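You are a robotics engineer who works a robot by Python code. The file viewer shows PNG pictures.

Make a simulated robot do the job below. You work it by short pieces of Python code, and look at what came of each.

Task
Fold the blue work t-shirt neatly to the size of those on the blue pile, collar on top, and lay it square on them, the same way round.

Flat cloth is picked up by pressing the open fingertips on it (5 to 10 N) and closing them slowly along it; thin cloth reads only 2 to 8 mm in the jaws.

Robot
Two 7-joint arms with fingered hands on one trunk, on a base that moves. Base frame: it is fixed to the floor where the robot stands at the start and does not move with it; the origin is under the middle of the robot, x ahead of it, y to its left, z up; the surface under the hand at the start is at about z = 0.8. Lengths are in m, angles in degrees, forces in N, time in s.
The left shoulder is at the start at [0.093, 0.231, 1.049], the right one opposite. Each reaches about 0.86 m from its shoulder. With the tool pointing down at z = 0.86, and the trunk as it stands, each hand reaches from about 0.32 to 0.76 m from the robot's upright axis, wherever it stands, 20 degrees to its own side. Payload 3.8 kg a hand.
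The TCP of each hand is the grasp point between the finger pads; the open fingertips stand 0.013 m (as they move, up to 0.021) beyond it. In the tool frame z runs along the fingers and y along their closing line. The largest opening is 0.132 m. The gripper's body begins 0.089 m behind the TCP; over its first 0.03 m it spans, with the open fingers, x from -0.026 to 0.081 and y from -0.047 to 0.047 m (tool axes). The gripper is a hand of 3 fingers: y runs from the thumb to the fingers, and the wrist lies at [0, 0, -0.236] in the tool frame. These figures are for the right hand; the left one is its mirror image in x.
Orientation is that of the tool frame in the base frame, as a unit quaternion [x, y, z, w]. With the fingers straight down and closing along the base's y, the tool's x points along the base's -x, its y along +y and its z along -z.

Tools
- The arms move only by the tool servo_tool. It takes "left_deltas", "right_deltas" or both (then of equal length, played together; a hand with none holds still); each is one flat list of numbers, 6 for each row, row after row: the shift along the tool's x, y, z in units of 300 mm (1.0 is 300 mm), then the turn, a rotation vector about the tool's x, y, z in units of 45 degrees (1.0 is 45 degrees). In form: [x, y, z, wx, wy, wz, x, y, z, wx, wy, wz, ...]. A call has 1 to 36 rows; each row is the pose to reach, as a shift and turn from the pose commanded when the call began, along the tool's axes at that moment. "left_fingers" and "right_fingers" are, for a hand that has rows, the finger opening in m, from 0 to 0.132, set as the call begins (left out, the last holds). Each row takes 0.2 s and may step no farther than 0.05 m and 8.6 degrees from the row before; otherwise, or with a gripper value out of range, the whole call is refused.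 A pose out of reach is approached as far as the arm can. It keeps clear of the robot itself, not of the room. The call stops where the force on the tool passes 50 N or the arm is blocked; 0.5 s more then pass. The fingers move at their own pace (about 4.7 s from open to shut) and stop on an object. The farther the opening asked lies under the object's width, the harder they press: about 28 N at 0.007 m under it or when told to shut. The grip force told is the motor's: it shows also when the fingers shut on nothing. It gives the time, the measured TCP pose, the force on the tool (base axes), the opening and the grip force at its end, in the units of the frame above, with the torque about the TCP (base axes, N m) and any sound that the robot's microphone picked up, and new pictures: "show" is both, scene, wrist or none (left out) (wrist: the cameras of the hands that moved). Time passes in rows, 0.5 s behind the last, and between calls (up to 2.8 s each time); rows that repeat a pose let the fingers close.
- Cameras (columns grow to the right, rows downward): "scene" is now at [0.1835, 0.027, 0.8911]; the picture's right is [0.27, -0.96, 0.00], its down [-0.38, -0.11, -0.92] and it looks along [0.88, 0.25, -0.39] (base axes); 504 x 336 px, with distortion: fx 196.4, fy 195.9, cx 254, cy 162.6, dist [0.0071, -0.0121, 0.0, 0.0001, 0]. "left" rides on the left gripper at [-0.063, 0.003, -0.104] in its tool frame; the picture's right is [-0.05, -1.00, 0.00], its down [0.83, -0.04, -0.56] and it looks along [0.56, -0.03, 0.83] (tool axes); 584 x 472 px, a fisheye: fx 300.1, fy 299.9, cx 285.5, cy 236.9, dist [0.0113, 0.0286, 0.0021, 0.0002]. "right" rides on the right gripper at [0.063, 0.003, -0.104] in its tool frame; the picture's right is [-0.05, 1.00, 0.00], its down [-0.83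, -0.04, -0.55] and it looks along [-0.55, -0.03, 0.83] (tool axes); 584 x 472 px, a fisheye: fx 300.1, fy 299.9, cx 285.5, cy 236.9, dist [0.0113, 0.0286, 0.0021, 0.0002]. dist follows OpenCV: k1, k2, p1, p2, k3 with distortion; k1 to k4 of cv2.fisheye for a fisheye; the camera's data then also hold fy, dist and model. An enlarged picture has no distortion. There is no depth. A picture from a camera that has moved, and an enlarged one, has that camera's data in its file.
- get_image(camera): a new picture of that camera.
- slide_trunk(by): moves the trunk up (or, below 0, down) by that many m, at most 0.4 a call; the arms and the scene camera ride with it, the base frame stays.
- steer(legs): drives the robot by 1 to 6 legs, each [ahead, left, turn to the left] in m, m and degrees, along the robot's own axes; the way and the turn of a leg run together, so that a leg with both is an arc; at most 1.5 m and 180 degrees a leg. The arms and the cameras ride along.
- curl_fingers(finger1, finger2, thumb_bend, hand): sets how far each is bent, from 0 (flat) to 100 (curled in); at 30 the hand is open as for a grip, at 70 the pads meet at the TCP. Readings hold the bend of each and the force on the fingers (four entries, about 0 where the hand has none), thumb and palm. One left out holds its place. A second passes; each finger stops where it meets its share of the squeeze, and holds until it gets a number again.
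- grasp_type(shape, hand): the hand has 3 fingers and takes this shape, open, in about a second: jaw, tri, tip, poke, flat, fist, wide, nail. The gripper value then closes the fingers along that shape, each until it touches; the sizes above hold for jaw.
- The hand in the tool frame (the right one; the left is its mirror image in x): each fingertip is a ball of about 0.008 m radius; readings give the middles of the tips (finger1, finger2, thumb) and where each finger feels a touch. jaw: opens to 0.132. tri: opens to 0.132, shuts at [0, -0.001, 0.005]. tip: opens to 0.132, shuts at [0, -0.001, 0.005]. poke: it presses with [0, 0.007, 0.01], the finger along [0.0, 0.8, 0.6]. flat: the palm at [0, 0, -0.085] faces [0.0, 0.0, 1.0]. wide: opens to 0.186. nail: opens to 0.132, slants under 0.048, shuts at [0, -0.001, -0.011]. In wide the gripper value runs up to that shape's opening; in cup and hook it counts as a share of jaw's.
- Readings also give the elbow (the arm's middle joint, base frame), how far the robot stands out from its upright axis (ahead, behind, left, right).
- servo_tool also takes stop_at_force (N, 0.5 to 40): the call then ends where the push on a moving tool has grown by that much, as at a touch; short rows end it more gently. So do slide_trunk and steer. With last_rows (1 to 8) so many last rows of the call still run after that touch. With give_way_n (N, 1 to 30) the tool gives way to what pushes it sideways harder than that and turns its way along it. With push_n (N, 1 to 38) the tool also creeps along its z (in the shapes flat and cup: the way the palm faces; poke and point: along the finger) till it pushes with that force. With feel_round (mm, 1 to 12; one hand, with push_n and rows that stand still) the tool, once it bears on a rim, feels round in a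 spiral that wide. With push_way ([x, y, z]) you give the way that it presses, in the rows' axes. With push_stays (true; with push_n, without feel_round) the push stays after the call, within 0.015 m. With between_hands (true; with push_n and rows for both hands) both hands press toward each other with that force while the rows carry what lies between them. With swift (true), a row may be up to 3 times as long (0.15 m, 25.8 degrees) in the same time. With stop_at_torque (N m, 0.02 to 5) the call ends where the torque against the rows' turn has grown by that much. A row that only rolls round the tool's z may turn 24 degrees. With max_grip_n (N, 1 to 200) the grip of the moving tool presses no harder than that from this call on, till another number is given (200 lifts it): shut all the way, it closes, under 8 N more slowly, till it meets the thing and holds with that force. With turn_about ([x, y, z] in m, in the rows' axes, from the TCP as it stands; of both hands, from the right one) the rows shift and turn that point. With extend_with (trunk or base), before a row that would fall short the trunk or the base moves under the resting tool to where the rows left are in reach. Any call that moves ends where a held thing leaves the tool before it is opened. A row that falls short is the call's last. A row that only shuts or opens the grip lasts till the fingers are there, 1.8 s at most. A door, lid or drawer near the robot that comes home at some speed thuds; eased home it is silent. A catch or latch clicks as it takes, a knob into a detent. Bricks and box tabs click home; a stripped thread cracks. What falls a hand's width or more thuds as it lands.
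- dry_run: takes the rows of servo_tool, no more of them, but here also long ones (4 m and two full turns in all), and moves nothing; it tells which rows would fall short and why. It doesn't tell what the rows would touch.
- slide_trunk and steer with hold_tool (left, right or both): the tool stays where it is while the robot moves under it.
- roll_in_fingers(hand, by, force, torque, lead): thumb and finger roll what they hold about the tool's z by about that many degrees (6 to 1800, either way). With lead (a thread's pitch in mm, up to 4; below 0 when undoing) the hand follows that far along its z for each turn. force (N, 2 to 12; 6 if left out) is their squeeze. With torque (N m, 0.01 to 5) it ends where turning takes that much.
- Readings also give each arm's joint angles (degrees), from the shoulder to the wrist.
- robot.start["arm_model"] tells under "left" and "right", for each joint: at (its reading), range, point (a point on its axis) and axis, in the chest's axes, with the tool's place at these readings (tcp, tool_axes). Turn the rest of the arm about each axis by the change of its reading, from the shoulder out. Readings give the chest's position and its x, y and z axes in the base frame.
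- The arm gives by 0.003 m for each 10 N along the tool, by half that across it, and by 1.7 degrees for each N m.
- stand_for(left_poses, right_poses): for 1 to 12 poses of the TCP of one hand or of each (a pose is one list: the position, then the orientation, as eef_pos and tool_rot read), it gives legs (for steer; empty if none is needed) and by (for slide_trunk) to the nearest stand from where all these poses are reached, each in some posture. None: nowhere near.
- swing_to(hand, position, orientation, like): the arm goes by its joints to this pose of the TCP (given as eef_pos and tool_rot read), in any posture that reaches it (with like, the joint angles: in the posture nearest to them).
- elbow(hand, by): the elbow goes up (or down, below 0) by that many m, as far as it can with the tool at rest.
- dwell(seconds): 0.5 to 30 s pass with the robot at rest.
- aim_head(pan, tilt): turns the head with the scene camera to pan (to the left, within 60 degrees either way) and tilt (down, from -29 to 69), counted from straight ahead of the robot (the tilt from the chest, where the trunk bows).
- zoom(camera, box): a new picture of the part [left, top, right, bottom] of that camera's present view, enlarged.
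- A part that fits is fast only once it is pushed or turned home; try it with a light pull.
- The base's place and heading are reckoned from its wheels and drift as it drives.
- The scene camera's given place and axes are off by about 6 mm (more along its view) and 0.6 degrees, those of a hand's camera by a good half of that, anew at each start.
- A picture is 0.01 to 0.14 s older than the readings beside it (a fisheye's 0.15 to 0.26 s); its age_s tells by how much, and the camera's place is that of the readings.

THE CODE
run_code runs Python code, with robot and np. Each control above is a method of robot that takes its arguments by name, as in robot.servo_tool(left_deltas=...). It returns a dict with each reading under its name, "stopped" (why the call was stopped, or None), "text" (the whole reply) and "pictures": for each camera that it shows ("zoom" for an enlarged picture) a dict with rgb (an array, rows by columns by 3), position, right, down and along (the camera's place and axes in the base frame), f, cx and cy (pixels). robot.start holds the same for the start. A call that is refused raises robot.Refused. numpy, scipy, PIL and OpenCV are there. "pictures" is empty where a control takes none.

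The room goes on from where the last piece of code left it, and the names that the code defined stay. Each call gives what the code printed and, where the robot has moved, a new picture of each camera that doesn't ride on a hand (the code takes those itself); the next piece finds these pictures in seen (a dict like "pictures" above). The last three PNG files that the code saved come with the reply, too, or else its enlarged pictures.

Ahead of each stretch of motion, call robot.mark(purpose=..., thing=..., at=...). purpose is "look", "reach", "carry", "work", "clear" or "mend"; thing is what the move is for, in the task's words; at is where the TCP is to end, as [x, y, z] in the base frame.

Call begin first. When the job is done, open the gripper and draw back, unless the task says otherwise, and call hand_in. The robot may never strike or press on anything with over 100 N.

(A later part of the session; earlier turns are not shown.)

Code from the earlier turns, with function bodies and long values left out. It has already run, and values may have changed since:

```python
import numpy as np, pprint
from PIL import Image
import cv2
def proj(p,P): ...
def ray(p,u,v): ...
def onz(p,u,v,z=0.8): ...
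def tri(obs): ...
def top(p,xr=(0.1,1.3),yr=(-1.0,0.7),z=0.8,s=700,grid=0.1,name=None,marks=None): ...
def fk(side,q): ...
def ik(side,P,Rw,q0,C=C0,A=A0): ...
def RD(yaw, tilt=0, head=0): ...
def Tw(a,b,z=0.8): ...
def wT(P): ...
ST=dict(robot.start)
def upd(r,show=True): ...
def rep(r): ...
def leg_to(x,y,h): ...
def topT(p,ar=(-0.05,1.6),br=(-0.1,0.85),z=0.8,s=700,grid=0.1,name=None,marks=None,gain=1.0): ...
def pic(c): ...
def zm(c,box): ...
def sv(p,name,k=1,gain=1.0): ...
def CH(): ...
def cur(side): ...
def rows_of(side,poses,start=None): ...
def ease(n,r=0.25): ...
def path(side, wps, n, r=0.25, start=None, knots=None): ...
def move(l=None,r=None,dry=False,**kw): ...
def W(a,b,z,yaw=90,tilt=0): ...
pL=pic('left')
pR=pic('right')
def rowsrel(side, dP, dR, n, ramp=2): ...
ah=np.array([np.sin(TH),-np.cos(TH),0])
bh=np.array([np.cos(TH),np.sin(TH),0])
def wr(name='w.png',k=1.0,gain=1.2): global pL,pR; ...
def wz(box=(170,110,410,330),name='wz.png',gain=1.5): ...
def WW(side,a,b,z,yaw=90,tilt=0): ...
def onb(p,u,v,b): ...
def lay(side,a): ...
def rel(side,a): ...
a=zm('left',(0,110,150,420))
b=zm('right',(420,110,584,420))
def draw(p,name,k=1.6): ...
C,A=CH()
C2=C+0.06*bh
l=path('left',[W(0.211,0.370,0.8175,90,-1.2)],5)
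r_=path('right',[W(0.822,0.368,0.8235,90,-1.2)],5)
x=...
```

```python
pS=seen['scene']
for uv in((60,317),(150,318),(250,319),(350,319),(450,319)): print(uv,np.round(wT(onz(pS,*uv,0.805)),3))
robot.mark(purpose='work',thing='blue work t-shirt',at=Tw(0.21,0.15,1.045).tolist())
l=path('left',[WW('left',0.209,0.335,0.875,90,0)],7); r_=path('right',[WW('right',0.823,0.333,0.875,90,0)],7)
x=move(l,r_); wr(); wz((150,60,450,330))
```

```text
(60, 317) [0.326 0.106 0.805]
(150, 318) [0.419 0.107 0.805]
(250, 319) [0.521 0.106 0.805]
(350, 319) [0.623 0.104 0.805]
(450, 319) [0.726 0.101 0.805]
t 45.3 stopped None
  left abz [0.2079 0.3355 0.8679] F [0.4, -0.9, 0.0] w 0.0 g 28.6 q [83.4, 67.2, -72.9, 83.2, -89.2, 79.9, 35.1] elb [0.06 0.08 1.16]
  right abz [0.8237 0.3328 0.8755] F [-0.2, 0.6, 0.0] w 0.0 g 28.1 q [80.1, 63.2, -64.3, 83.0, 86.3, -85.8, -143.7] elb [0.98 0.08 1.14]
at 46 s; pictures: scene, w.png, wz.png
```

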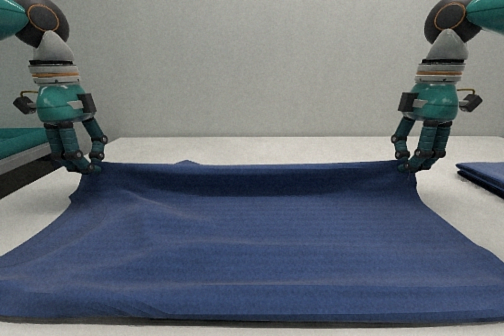

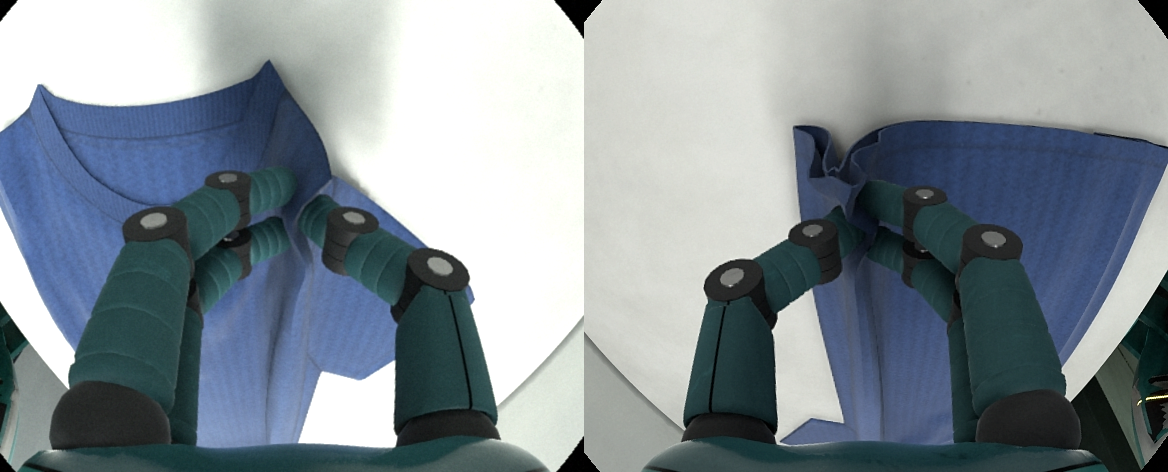

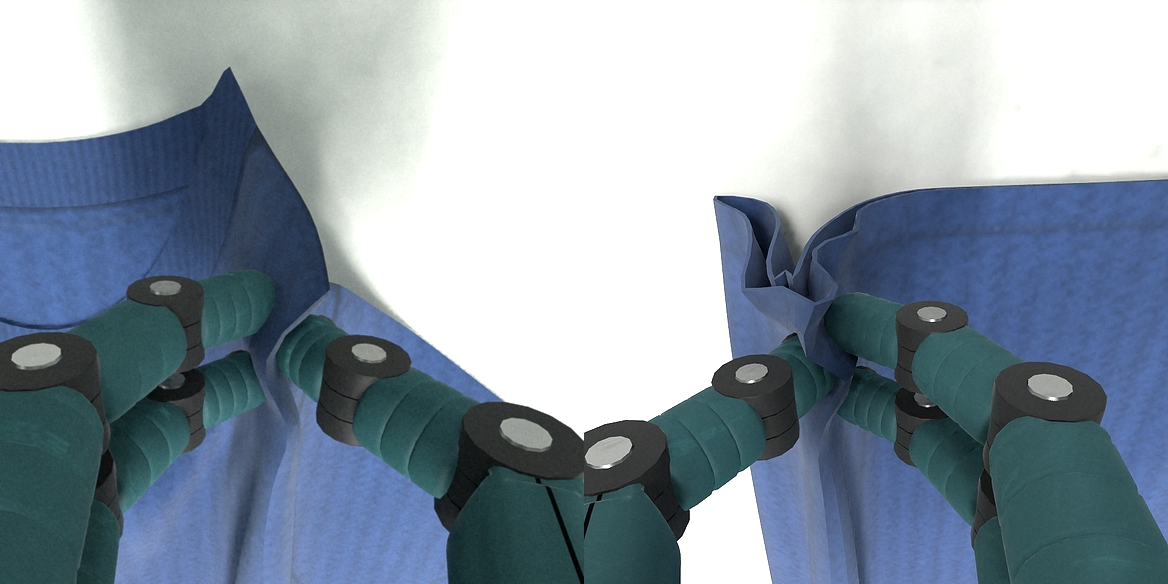

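```python
l=path('left',[WW('left',0.208,0.255,0.955,90,0),WW('left',0.208,0.165,1.048,90,0)],16); r_=path('right',[WW('right',0.824,0.253,0.955,90,0),WW('right',0.824,0.163,1.048,90,0)],16)
x=move(l,r_); wr(); wz((170,30,420,400))
```

```text
t 52.0 stopped None
  left abz [0.21   0.1648 1.0455] F [0.2, -0.6, -0.7] w 0.0 g 28.2 q [92.7, 95.6, -60.2, 122.4, -70.7, 94.5, 51.8] elb [-0.   -0.04  1.25]
  right abz [0.8236 0.1632 1.0502] F [-0.2, 0.8, -0.5] w 0.0 g 27.9 q [87.4, 90.8, -51.3, 122.0, 108.4, -98.2, -125.0] elb [ 1.05 -0.03  1.24]
at 52 s; pictures: scene, w.png, wz.png
```

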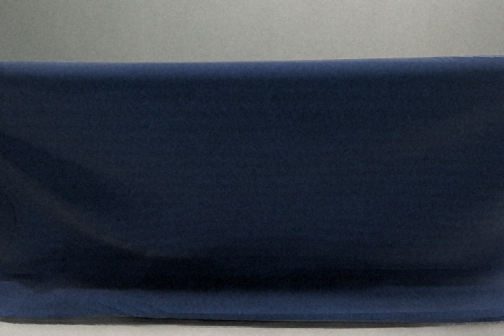

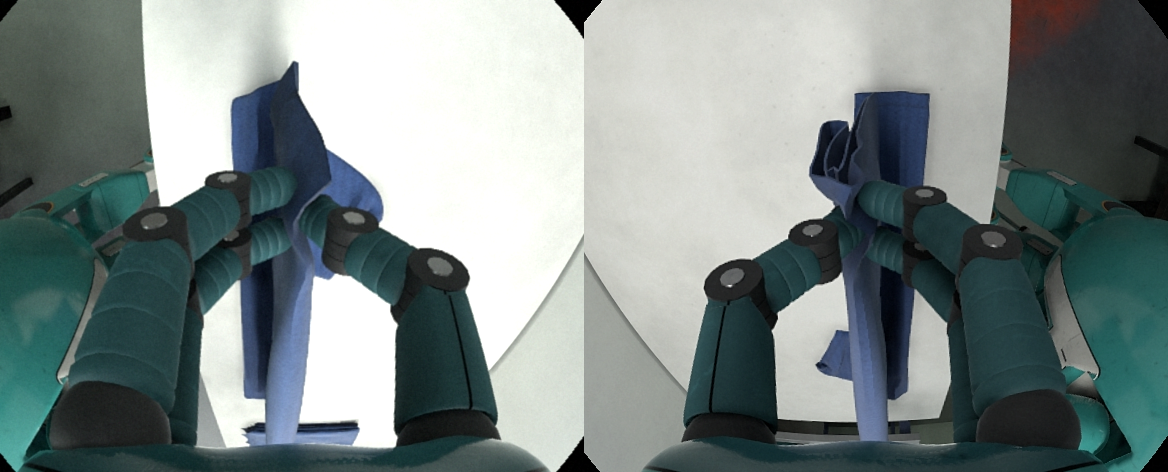

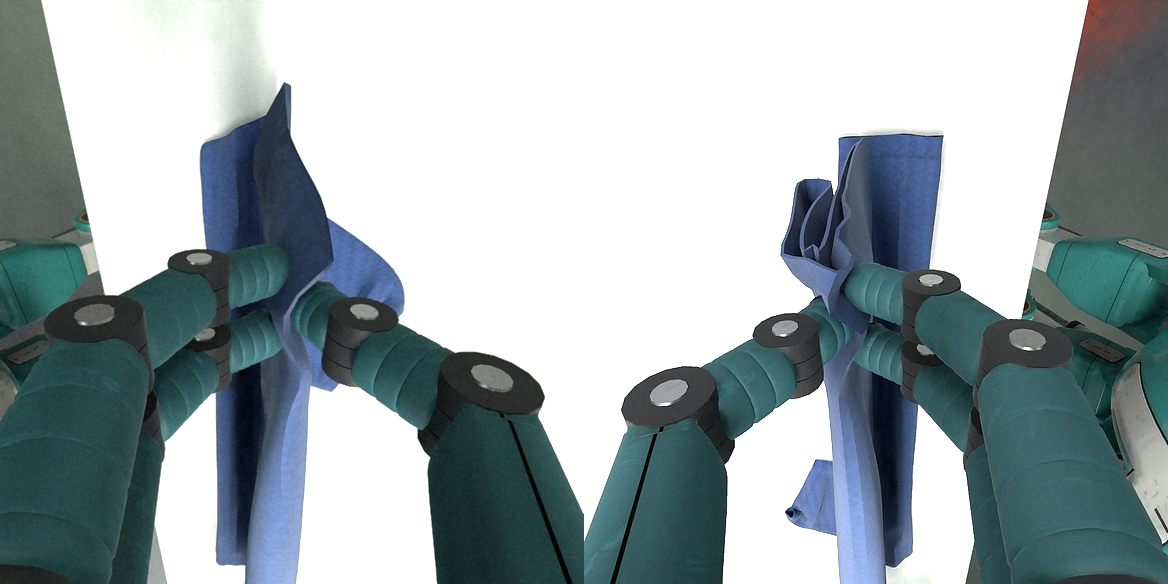

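```python
a=zm('right',(220,310,310,400)); sv(a,'z0.png',1.6,1.3)
b=zm('left',(270,130,400,300)); sv(b,'z1.png',1.6,1.3)
Image.fromarray(np.hstack([topT(b,(0.15,0.55),(0.05,0.4),0.803,s=1400,grid=0.05,gain=1.3),topT(a,(0.15,0.55),(0.05,0.4),0.803,s=1400,grid=0.05,gain=1.3)])).save('t.png')
```

```text
at 53 s; pictures: z0.png, z1.png, t.png
```

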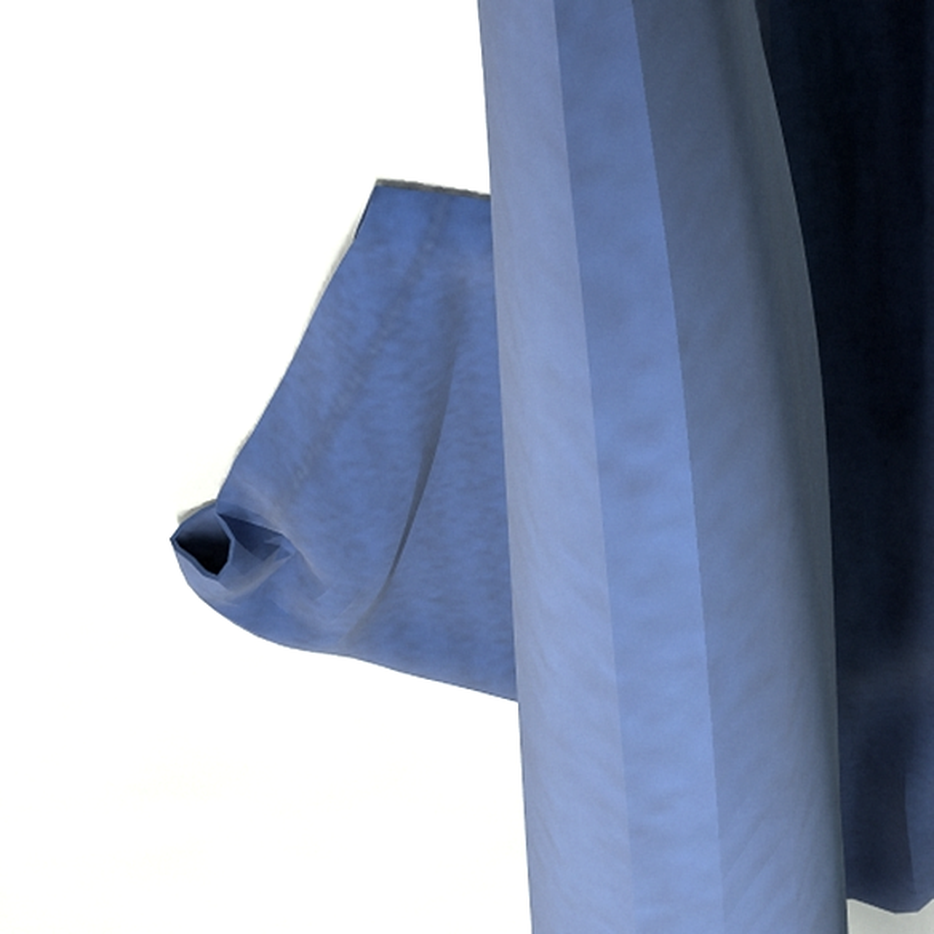

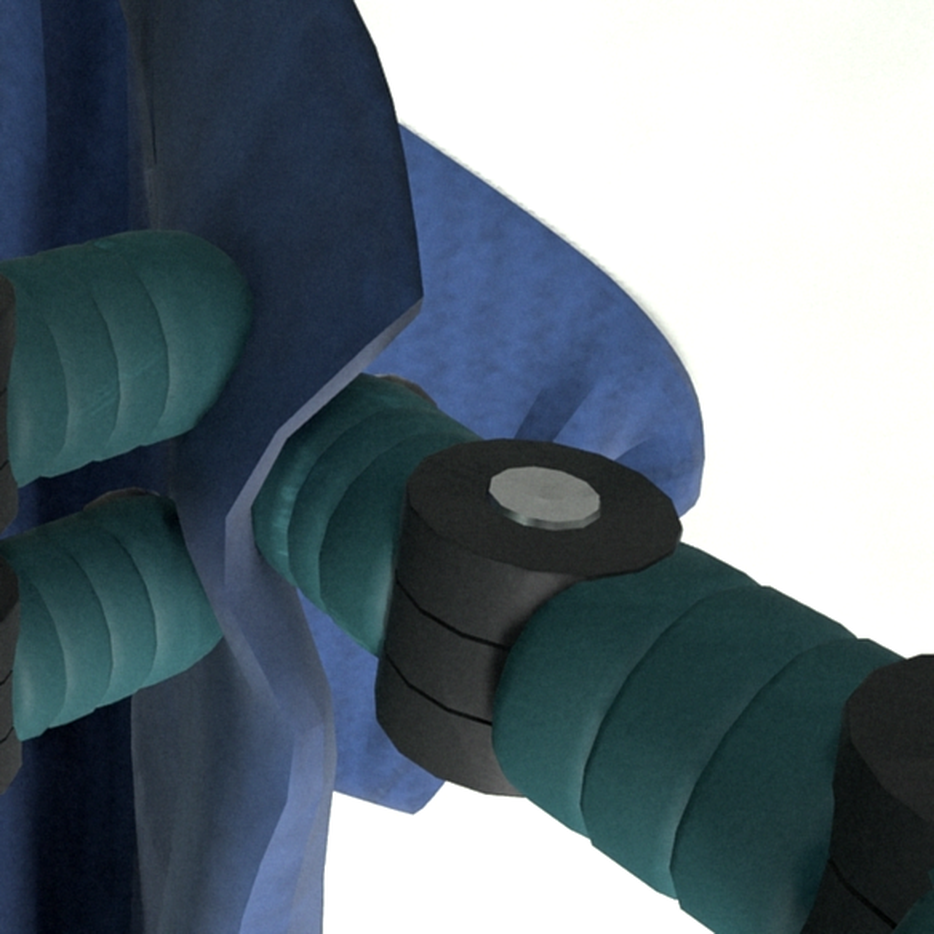

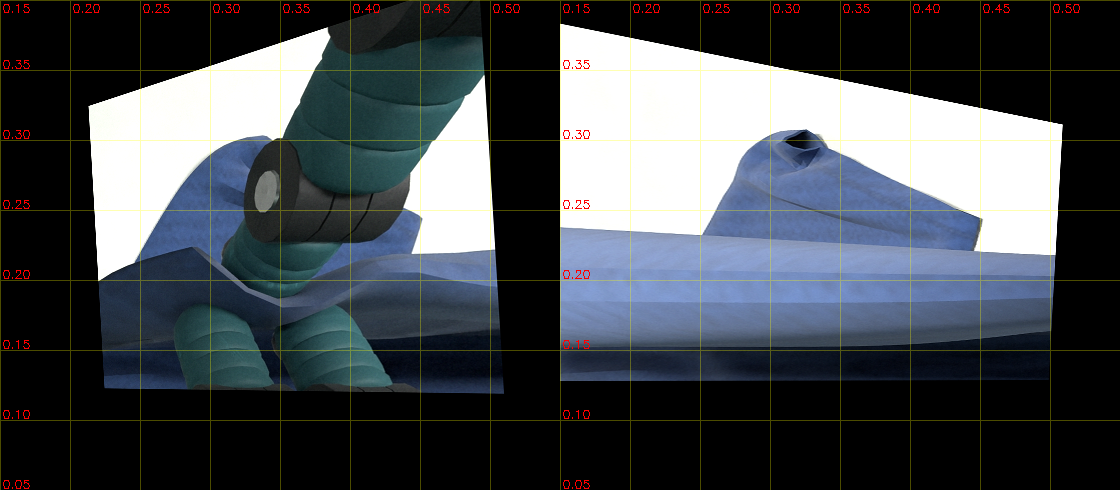

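```python
robot.mark(purpose='work',thing='blue work t-shirt',at=Tw(0.208,0.378,0.83).tolist())
def lay2(side,a,db): return path(side,[WW(side,a,0.172+db,1.036,90,0),WW(side,a,0.22+db,1.012,90,-2),WW(side,a,0.305+db,0.897,90,-9),WW(side,a,0.380+db,0.831,90,-14)],24,r=0.15)
l=lay2('left',0.208,0); r_=lay2('right',0.824,-0.002)
d=move(l,r_,dry=True)
if 'every row' in d['text']:
    x=move(l,r_); wr(); wz((150,60,450,330))
```

```text
every row is in reach
left fingertips at the last pose, as now bent (base frame): [[0.564, 0.393, 0.825], [0.574, 0.371, 0.825], [0.583, 0.388, 0.822]]
right fingertips at the last pose, as now bent (base frame): [[0.812, -0.196, 0.83], [0.803, -0.174, 0.83], [0.819, -0.18, 0.828]]
t 57.7 stopped None
  left abz [0.2091 0.3807 0.829 ] F [0.5, -0.8, 0.2] w 0.0 g 28.1 q [87.3, 42.5, -75.2, 35.5, -85.6, 92.0, 11.0] elb [0.18 0.14 1.12]
  right abz [0.823  0.3772 0.8336] F [-0.4, 0.5, 0.0] w 0.0 g 28.2 q [86.7, 38.8, -67.7, 33.6, 87.7, -95.4, -168.6] elb [0.85 0.14 1.11]
at 58 s; pictures: scene, w.png, wz.png
```

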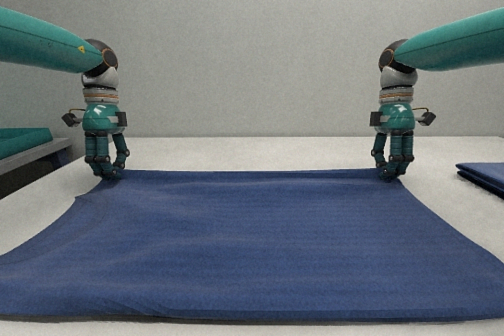

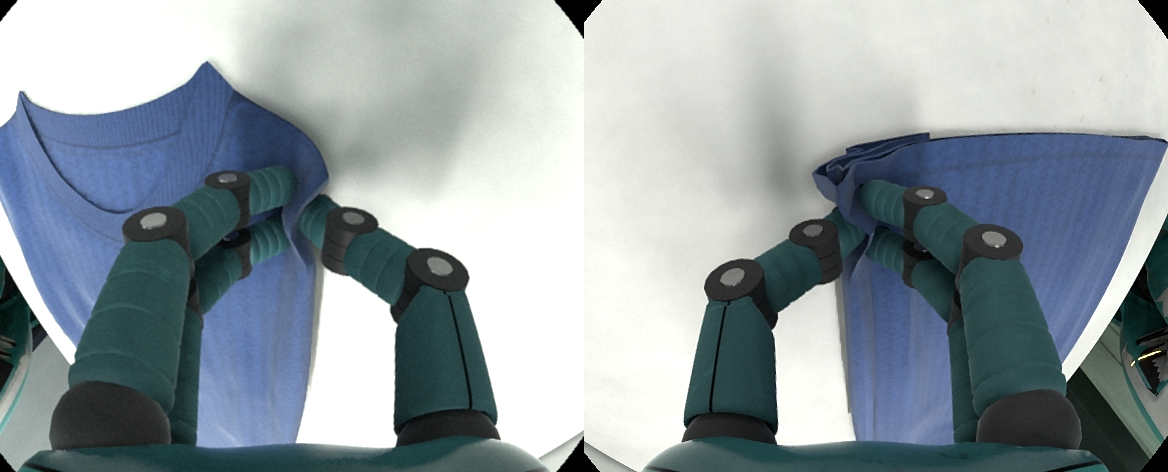

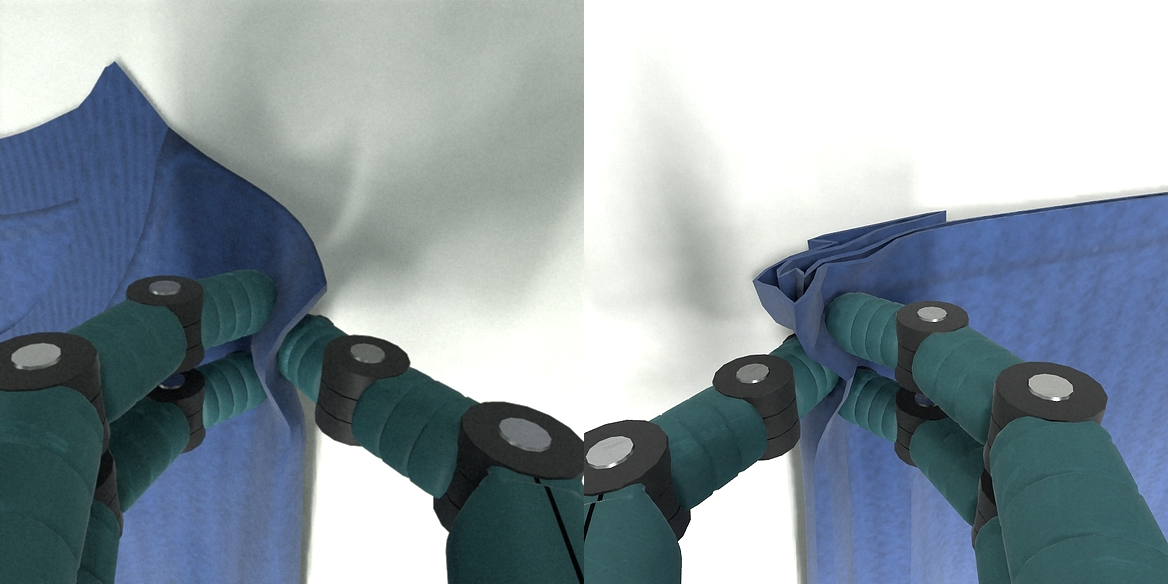

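```python
a=zm('right',(220,110,360,220)); sv(a,'z0.png',1.8,2.0)
pS=seen['scene']
for uv in((60,317),(150,318),(250,318),(350,319),(450,319)): print(uv,np.round(wT(onz(pS,*uv,0.805)),3))
print(np.round(wT(onz(pR,930-584,133,0.803)),3),np.round(wT(onz(pR,846-584,149,0.806)),3))
```

```text
(60, 317) [0.325 0.107 0.805]
(150, 318) [0.419 0.108 0.805]
(250, 318) [0.522 0.108 0.805]
(350, 319) [0.623 0.105 0.805]
(450, 319) [0.726 0.101 0.805]
[0.849 0.337 0.803] [0.846 0.379 0.806]
at 61 s; pictures: z0.png
```

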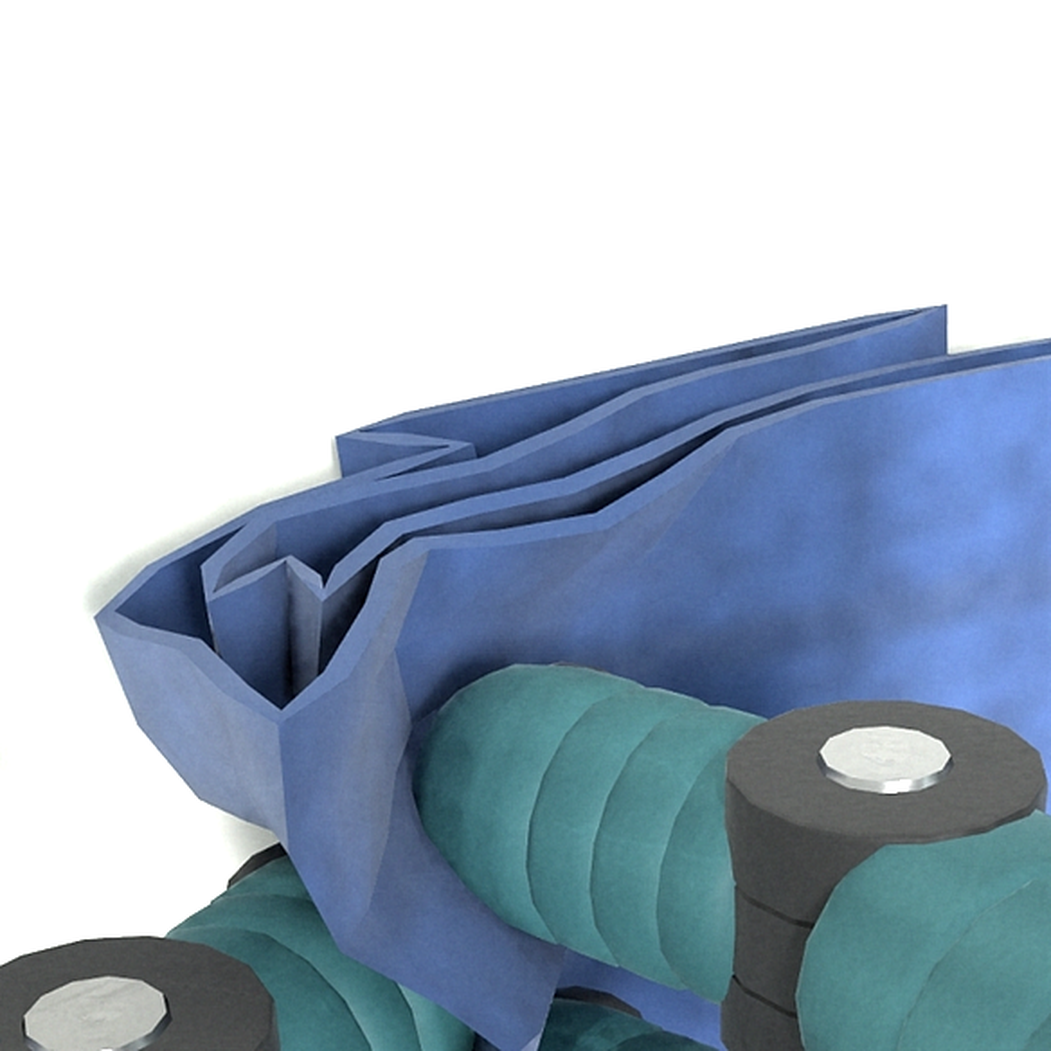

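```python
robot.mark(purpose='clear',thing='blue work t-shirt',at=Tw(0.21,0.37,0.93).tolist())
def rel2(side,a,db): return path(side,[WW(side,a,0.392+db,0.833,90,-10),WW(side,a,0.408+db,0.834,90,-6),WW(side,a,0.41+db,0.855,90,-2),WW(side,a,0.36+db,0.94,90,0)],16,r=0.05,knots=[0,0.2,0.52,0.68,1])
l=rel2('left',0.208,0);r_=rel2('right',0.824,-0.002)
d=move(l,r_,dry=True)
if 'every row' in d['text']:
    x=move(l,r_,left_fingers=0.06,right_fingers=0.06); wr()
    Image.fromarray(np.hstack([topT(pL,(0.1,0.5),(0.0,0.55),0.806,s=1400,grid=0.05,gain=1.3),topT(pR,(0.5,0.9),(0.0,0.55),0.806,s=1400,grid=0.05,gain=1.3)])).save('t.png')
    wz((130,60,450,330))
```

```text
every row is in reach
left fingertips at the last pose, as now bent (base frame): [[0.545, 0.387, 0.932], [0.556, 0.365, 0.932], [0.565, 0.382, 0.933]]
right fingertips at the last pose, as now bent (base frame): [[0.795, -0.204, 0.938], [0.786, -0.181, 0.938], [0.802, -0.187, 0.94]]
t 64.8 stopped None
  left abz [0.2073 0.36   0.9363] F [-0.2, 0.1, -0.3] w 0.0603 g 0.1 q [90.6, 65.8, -71.1, 76.6, -86.4, 88.1, 31.1] elb [0.08 0.09 1.18]
  right abz [0.824  0.3577 0.9431] F [0.1, -0.2, 0.2] w 0.06 g 0.0 q [88.1, 62.3, -63.8, 76.9, 89.3, -92.3, -146.8] elb [0.96 0.09 1.17]
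at 65 s; pictures: scene, w.png, t.png, wz.png
```

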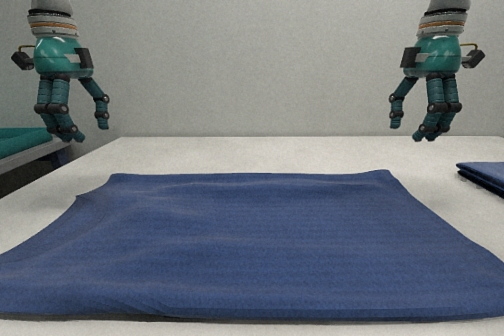

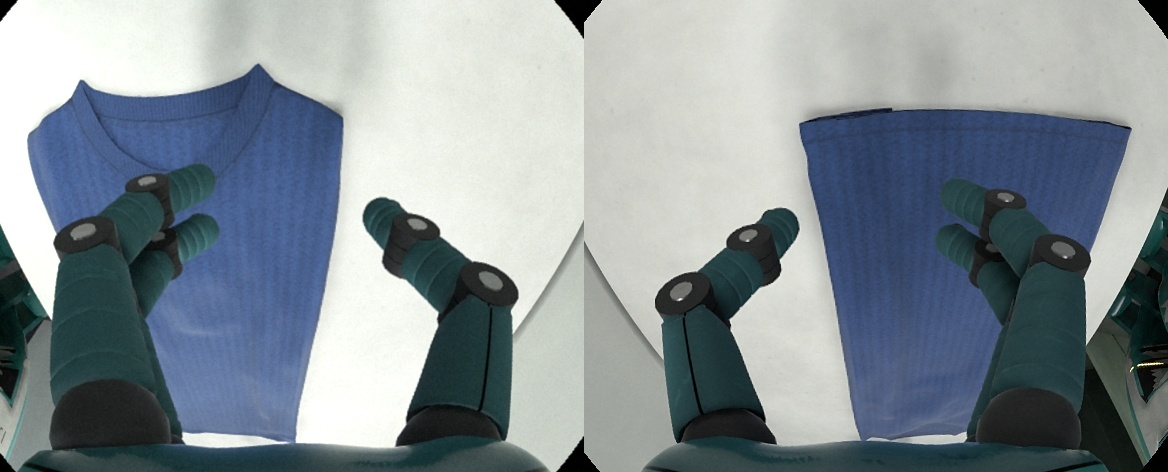

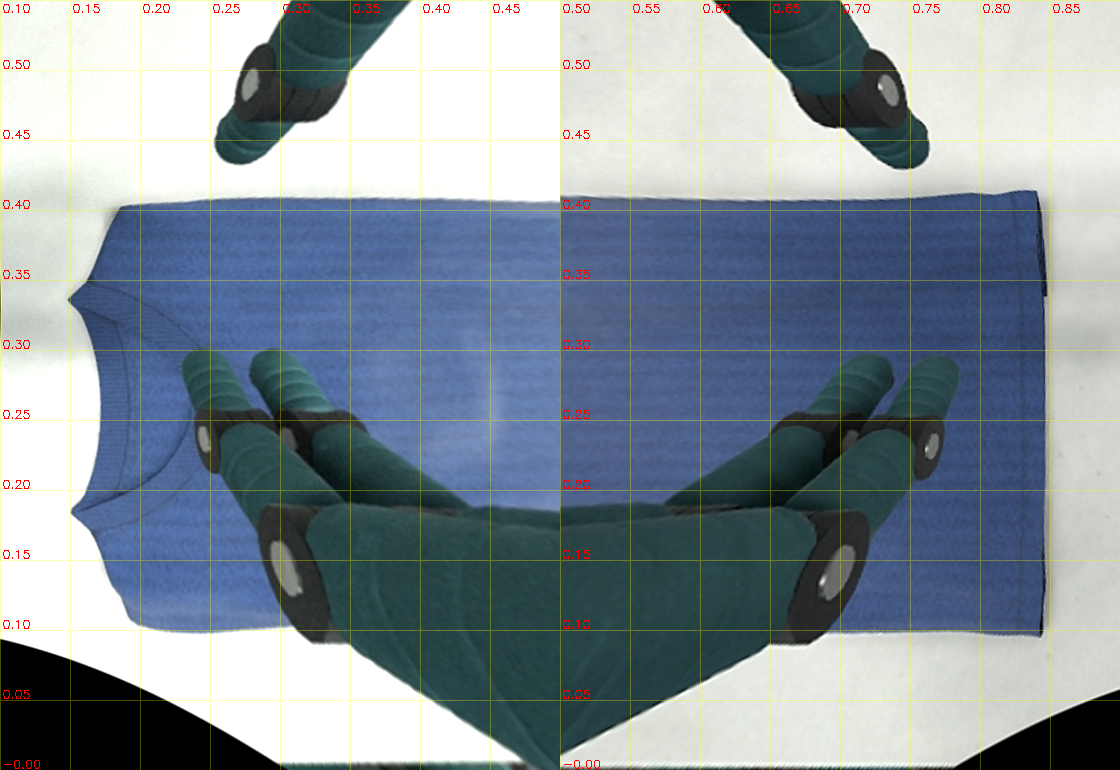

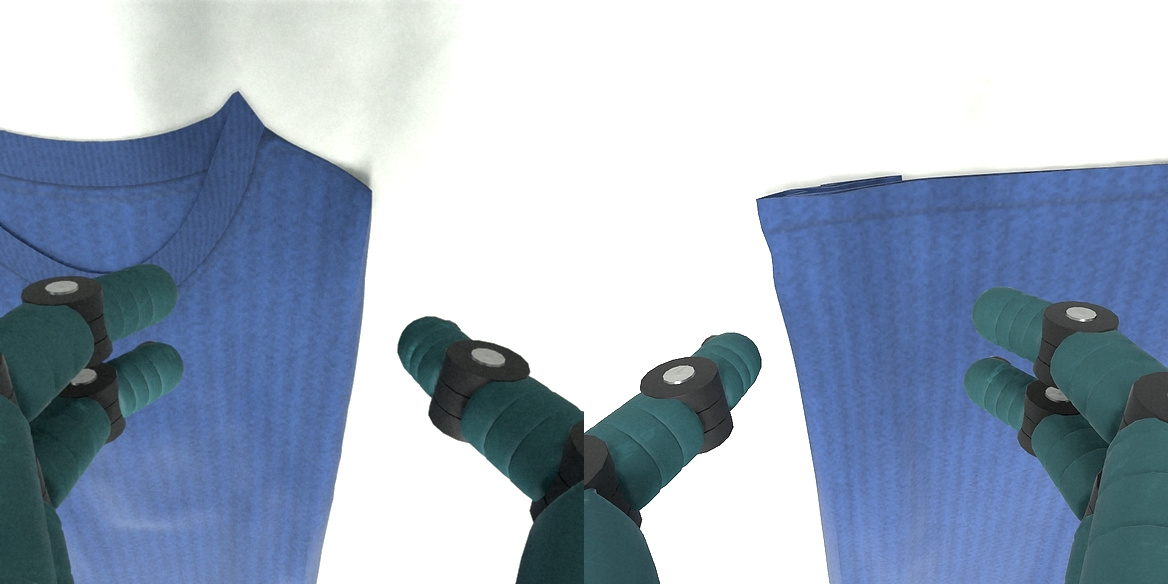

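```python
robot.mark(purpose='mend',thing='blue work t-shirt',at=Tw(0.215,0.377,0.815).tolist())
x=upd(robot.aim_head(pan=0,tilt=36),False)
l=path('left',[WW('left',0.215,0.377,0.845,90,-1.5)],7); r_=path('right',[WW('right',0.818,0.382,0.845,90,-1.5)],7)
x=move(l,r_,left_fingers=0.04,right_fingers=0.04); wr()
Image.fromarray(np.hstack([topT(pL,(0.13,0.33),(0.25,0.47),0.806,s=2800,grid=0.02,gain=1.5,marks=[(0.215,0.377+0.028),(0.203,0.377-0.028),(0.227,0.377-0.028)]),topT(pR,(0.68,0.88),(0.25,0.47),0.806,s=2800,grid=0.02,gain=1.5,marks=[(0.818,0.382+0.028),(0.806,0.382-0.028),(0.83,0.382-0.028)])])).save('t.png')
pS=pic('scene'); topT(pS,(0.1,0.95),(0.0,0.5),0.806,s=1300,grid=0.05,gain=1.5,name='tS.png')
```

```text
t 67.6 stopped None
  left abz [0.2152 0.3781 0.8421] F [0.2, 0.1, 0.2] w 0.0394 g 0.0 q [84.8, 56.9, -74.9, 65.3, -88.4, 79.9, 27.0] elb [0.11 0.11 1.14]
  right abz [0.8185 0.3821 0.8481] F [0.0, -0.1, 0.5] w 0.04 g 0.0 q [83.5, 52.3, -68.0, 62.4, 86.3, -84.5, -153.3] elb [0.93 0.11 1.12]
at 68 s; pictures: scene, w.png, t.png, tS.png
```

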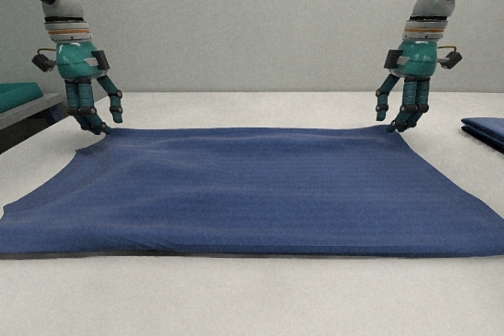

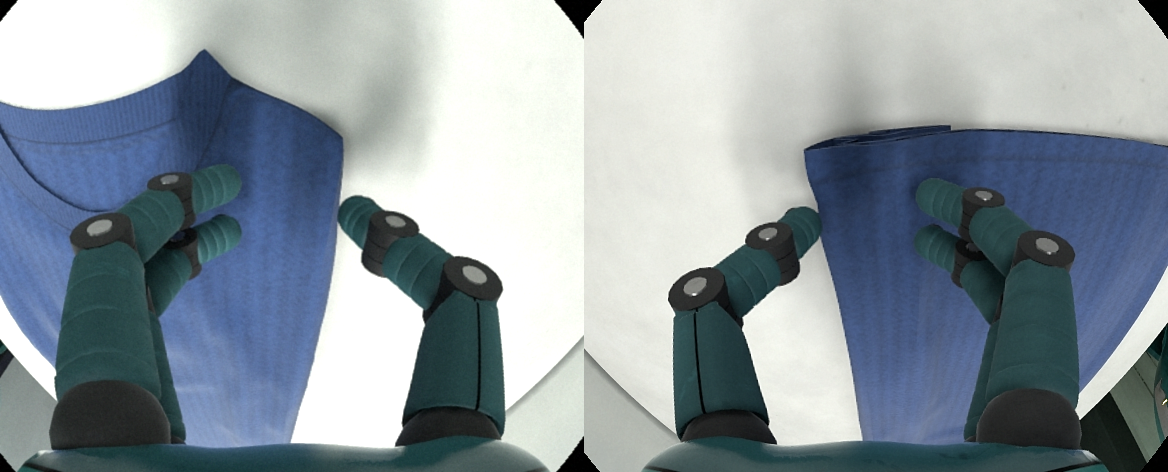

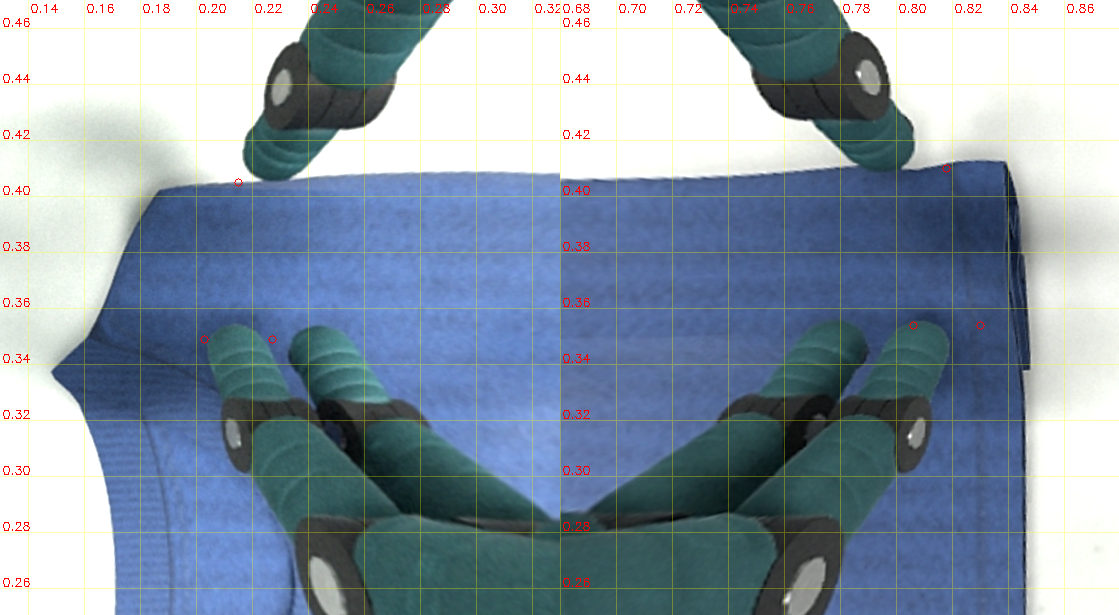

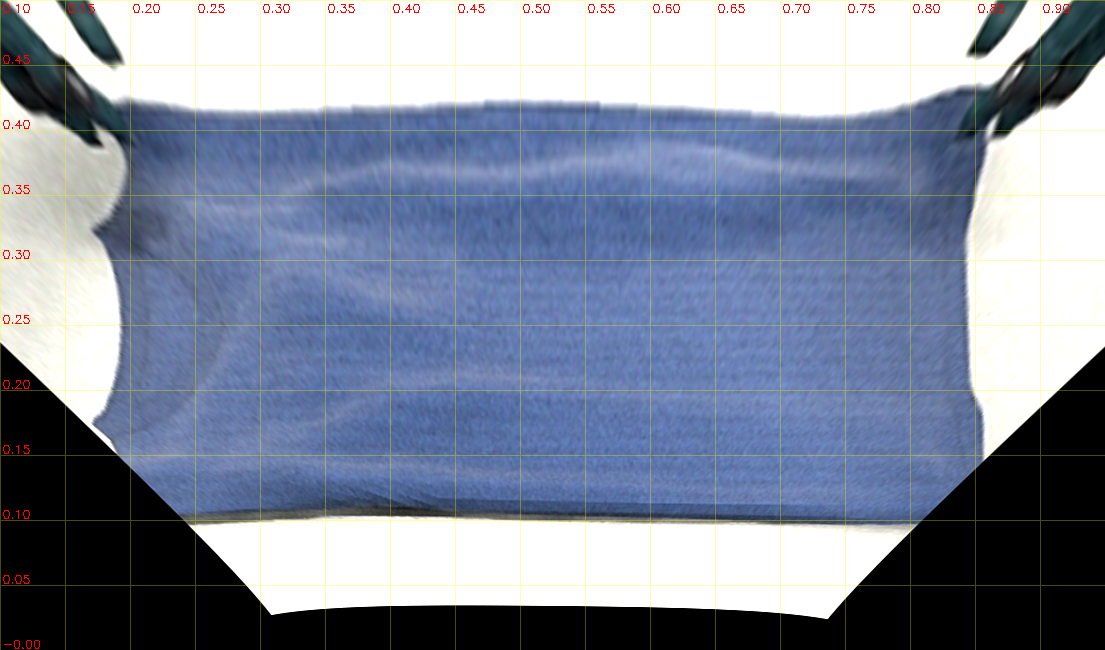

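```python
l=path('left',[W(0.218,0.375,0.8195,90,-1.5)],4); r_=path('right',[W(0.817,0.380,0.8255,90,-1.5)],4)
x=move(l,r_)
x=upd(robot.servo_tool(left_deltas=[0.]*6*6,right_deltas=[0.]*6*6,push_n=7))
for s in('left','right'): print(np.dot(x[s+'_wrist_torque'],ah),np.dot(x[s+'_wrist_torque'],bh))
if min(x['left_force'][2],x['right_force'][2])>3.5:
    x=upd(robot.servo_tool(left_deltas=rowsrel('left',-0.017*bh,[0,0,0],9,7),right_deltas=rowsrel('right',-0.017*bh,[0,0,0],9,7),push_n=7,left_fingers=0,right_fingers=0))
    for s in('left','right'): print(x[s+'_fingertips'])
wr();wz()
```

```text
t 68.7 stopped None
  left abz [0.2181 0.3751 0.82  ] F [-0.2, 0.2, 0.3] w 0.0394 g 0.1 q [83.3, 55.7, -75.6, 65.1, -89.7, 77.9, 27.3] elb [0.11 0.11 1.13]
  right abz [0.8167 0.38   0.825 ] F [-0.1, -0.1, 0.6] w 0.04 g 0.1 q [81.6, 51.1, -68.2, 61.8, 85.2, -82.5, -153.3] elb [0.92 0.11 1.11]
t 70.4 stopped None
  left abz [0.2183 0.3738 0.8142] F [-0.3, 0.2, 7.8] w 0.0418 g 0.2 q [82.8, 55.1, -75.6, 64.3, -89.6, 77.6, 26.8] elb [0.11 0.11 1.12]
  right abz [0.817  0.3796 0.8198] F [0.5, -0.1, 7.9] w 0.0397 g 0.1 q [81.2, 50.5, -68.1, 60.7, 85.1, -82.2, -153.8] elb [0.92 0.11 1.11]
-0.23237913207393984 -0.009996948362496554
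-0.19191559326027355 0.05973612862880595
t 72.8 stopped None
  left abz [0.2183 0.3577 0.8148] F [0.5, 0.1, 5.6] w 0.0012 g 27.7 q [81.8, 58.4, -75.6, 71.1, -90.3, 76.8, 30.4] elb [0.1  0.1  1.13]
  right abz [0.8167 0.3626 0.8212] F [-1.4, -0.1, 6.9] w 0.0041 g 27.3 q [79.6, 54.1, -67.7, 68.4, 84.6, -81.7, -149.9] elb [0.94 0.1  1.11]
[[-0.0123, 0.0032, 0.006], [0.0119, 0.0055, 0.0039], [0.0001, -0.0139, 0.0049]]
[[0.0118, 0.0094, 0.0051], [-0.0121, 0.0081, 0.0051], [-0.0006, -0.0123, 0.0043]]
at 73 s; pictures: scene, w.png, wz.png
```

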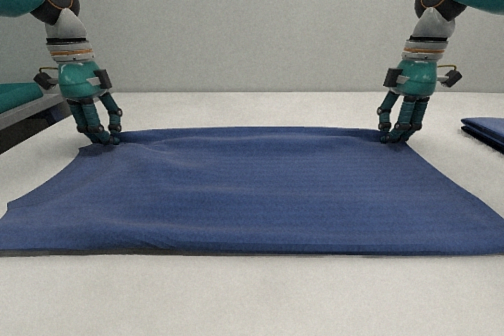

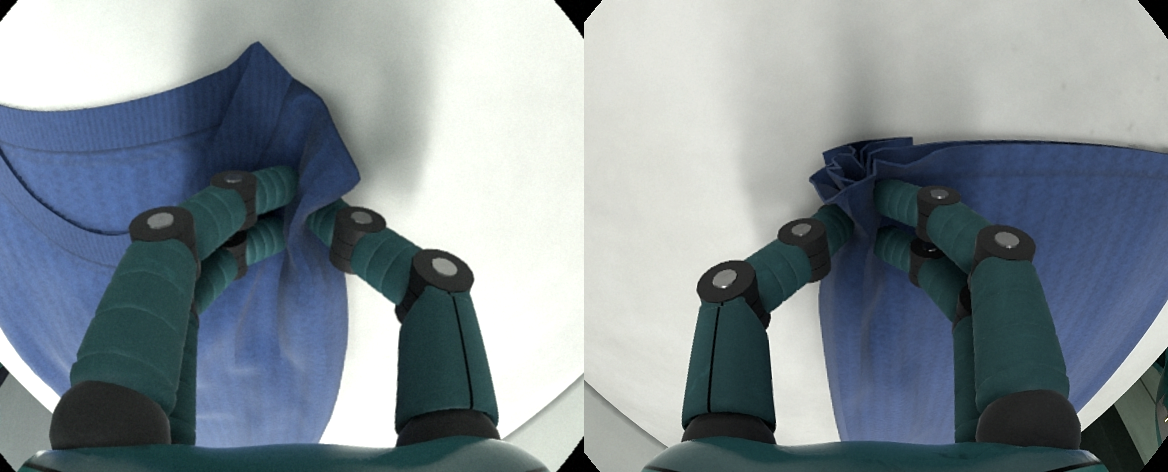

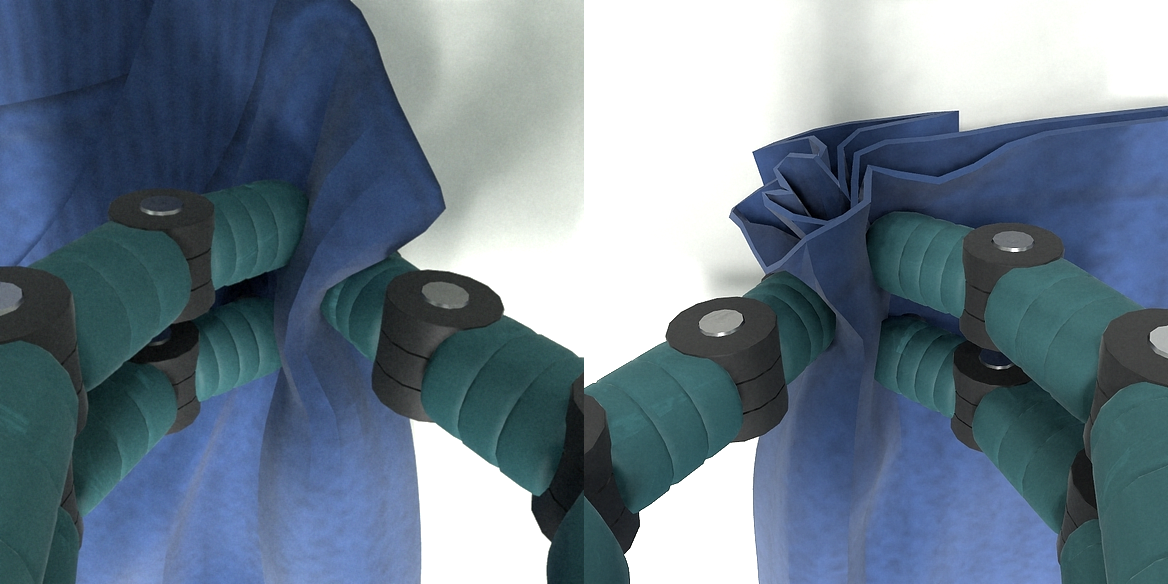

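```python
robot.mark(purpose='mend',thing='blue work t-shirt',at=Tw(0.215,0.10,1.08).tolist())
def up3(side,a,db): return path(side,[WW(side,a,0.33+db,0.865,90,-2),WW(side,a,0.215+db,0.98,90,-5),WW(side,a,0.10+db,1.08,90,-8)],20,r=0.2)
l=up3('left',0.2155,0);r_=up3('right',0.8195,0.002)
d=move(l,r_,dry=True)
if 'every row' in d['text']:
    x=move(l,r_); wr(); wz((170,30,420,400))
```

```text
every row is in reach
left fingertips at the last pose, as now bent (base frame): [[0.31, 0.278, 1.069], [0.317, 0.255, 1.071], [0.33, 0.273, 1.067]]
right fingertips at the last pose, as now bent (base frame): [[0.554, -0.3, 1.076], [0.544, -0.279, 1.076], [0.567, -0.282, 1.074]]
t 77.7 stopped None
  left abz [0.2158 0.0999 1.0737] F [0.5, -0.9, -0.5] w 0.0012 g 28.1 q [96.3, 99.5, -58.1, 127.3, -58.8, 101.1, 55.7] elb [-0.01 -0.06  1.26]
  right abz [0.8194 0.1023 1.08  ] F [-0.3, 0.7, -0.4] w 0.0032 g 27.7 q [90.9, 94.0, -49.2, 125.7, 120.9, -104.5, -121.0] elb [ 1.05 -0.04  1.25]
at 78 s; pictures: scene, w.png, wz.png
```

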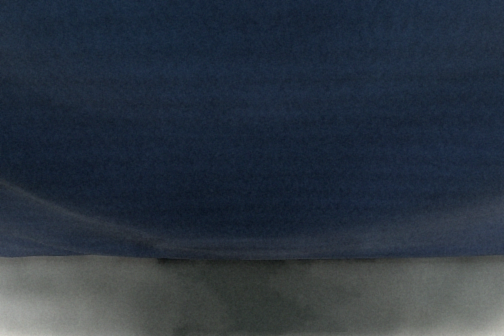

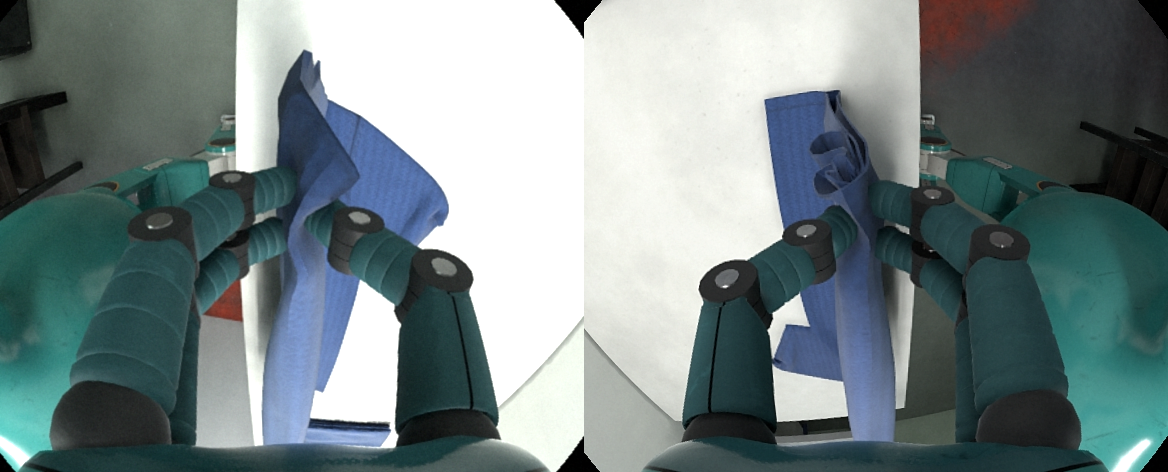

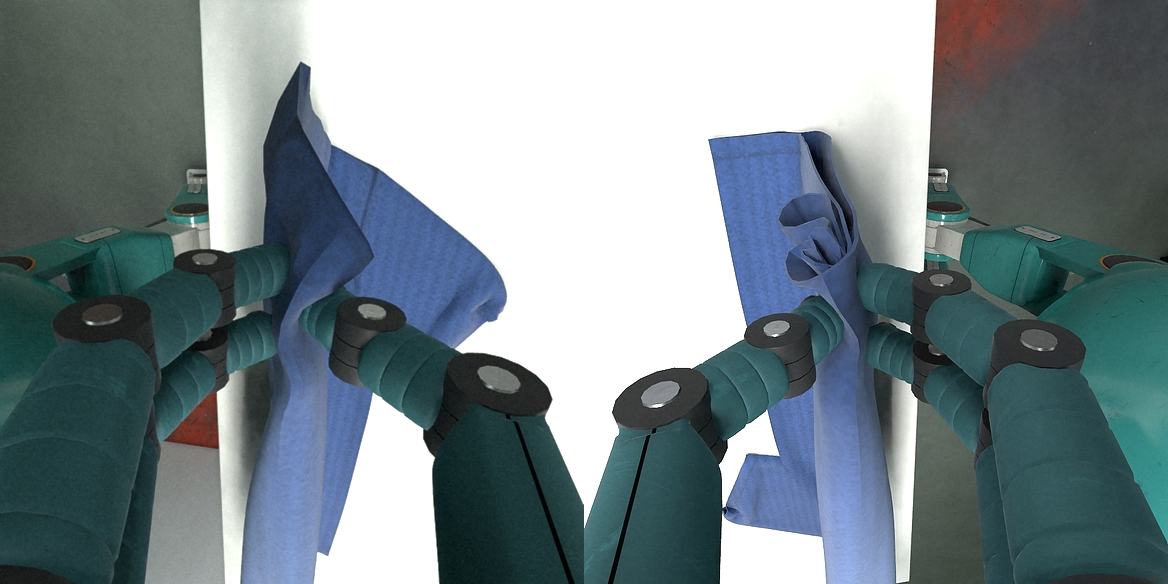

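```python
Image.fromarray(np.hstack([topT(pL,(0.1,0.5),(0.0,0.35),0.803,s=1400,grid=0.05,gain=1.3),topT(pR,(0.5,0.9),(0.0,0.35),0.803,s=1400,grid=0.05,gain=1.3)])).save('t.png')
a=zm('right',(170,80,300,210)); sv(a,'z0.png',1.6,1.6)
pS=seen['scene']
for uv in((20,256),(120,256),(250,259),(380,259),(480,255)): print(uv,np.round(wT(onz(pS,*uv,0.805)),3))
print(np.round(wT(onz(pR,765-584,99,0.803)),3),np.round(wT(onz(pR,838-584,91,0.803)),3))
sv(zm('scene',(0,130,504,336)),'z1.png',2,2.5)
```

```text
(20, 256) [0.266 0.101 0.805]
(120, 256) [0.379 0.103 0.805]
(250, 259) [0.521 0.098 0.805]
(380, 259) [0.661 0.097 0.805]
(480, 255) [0.776 0.098 0.805]
[0.847 0.191 0.803] [0.845 0.101 0.803]
at 79 s; pictures: t.png, z0.png, z1.png
```

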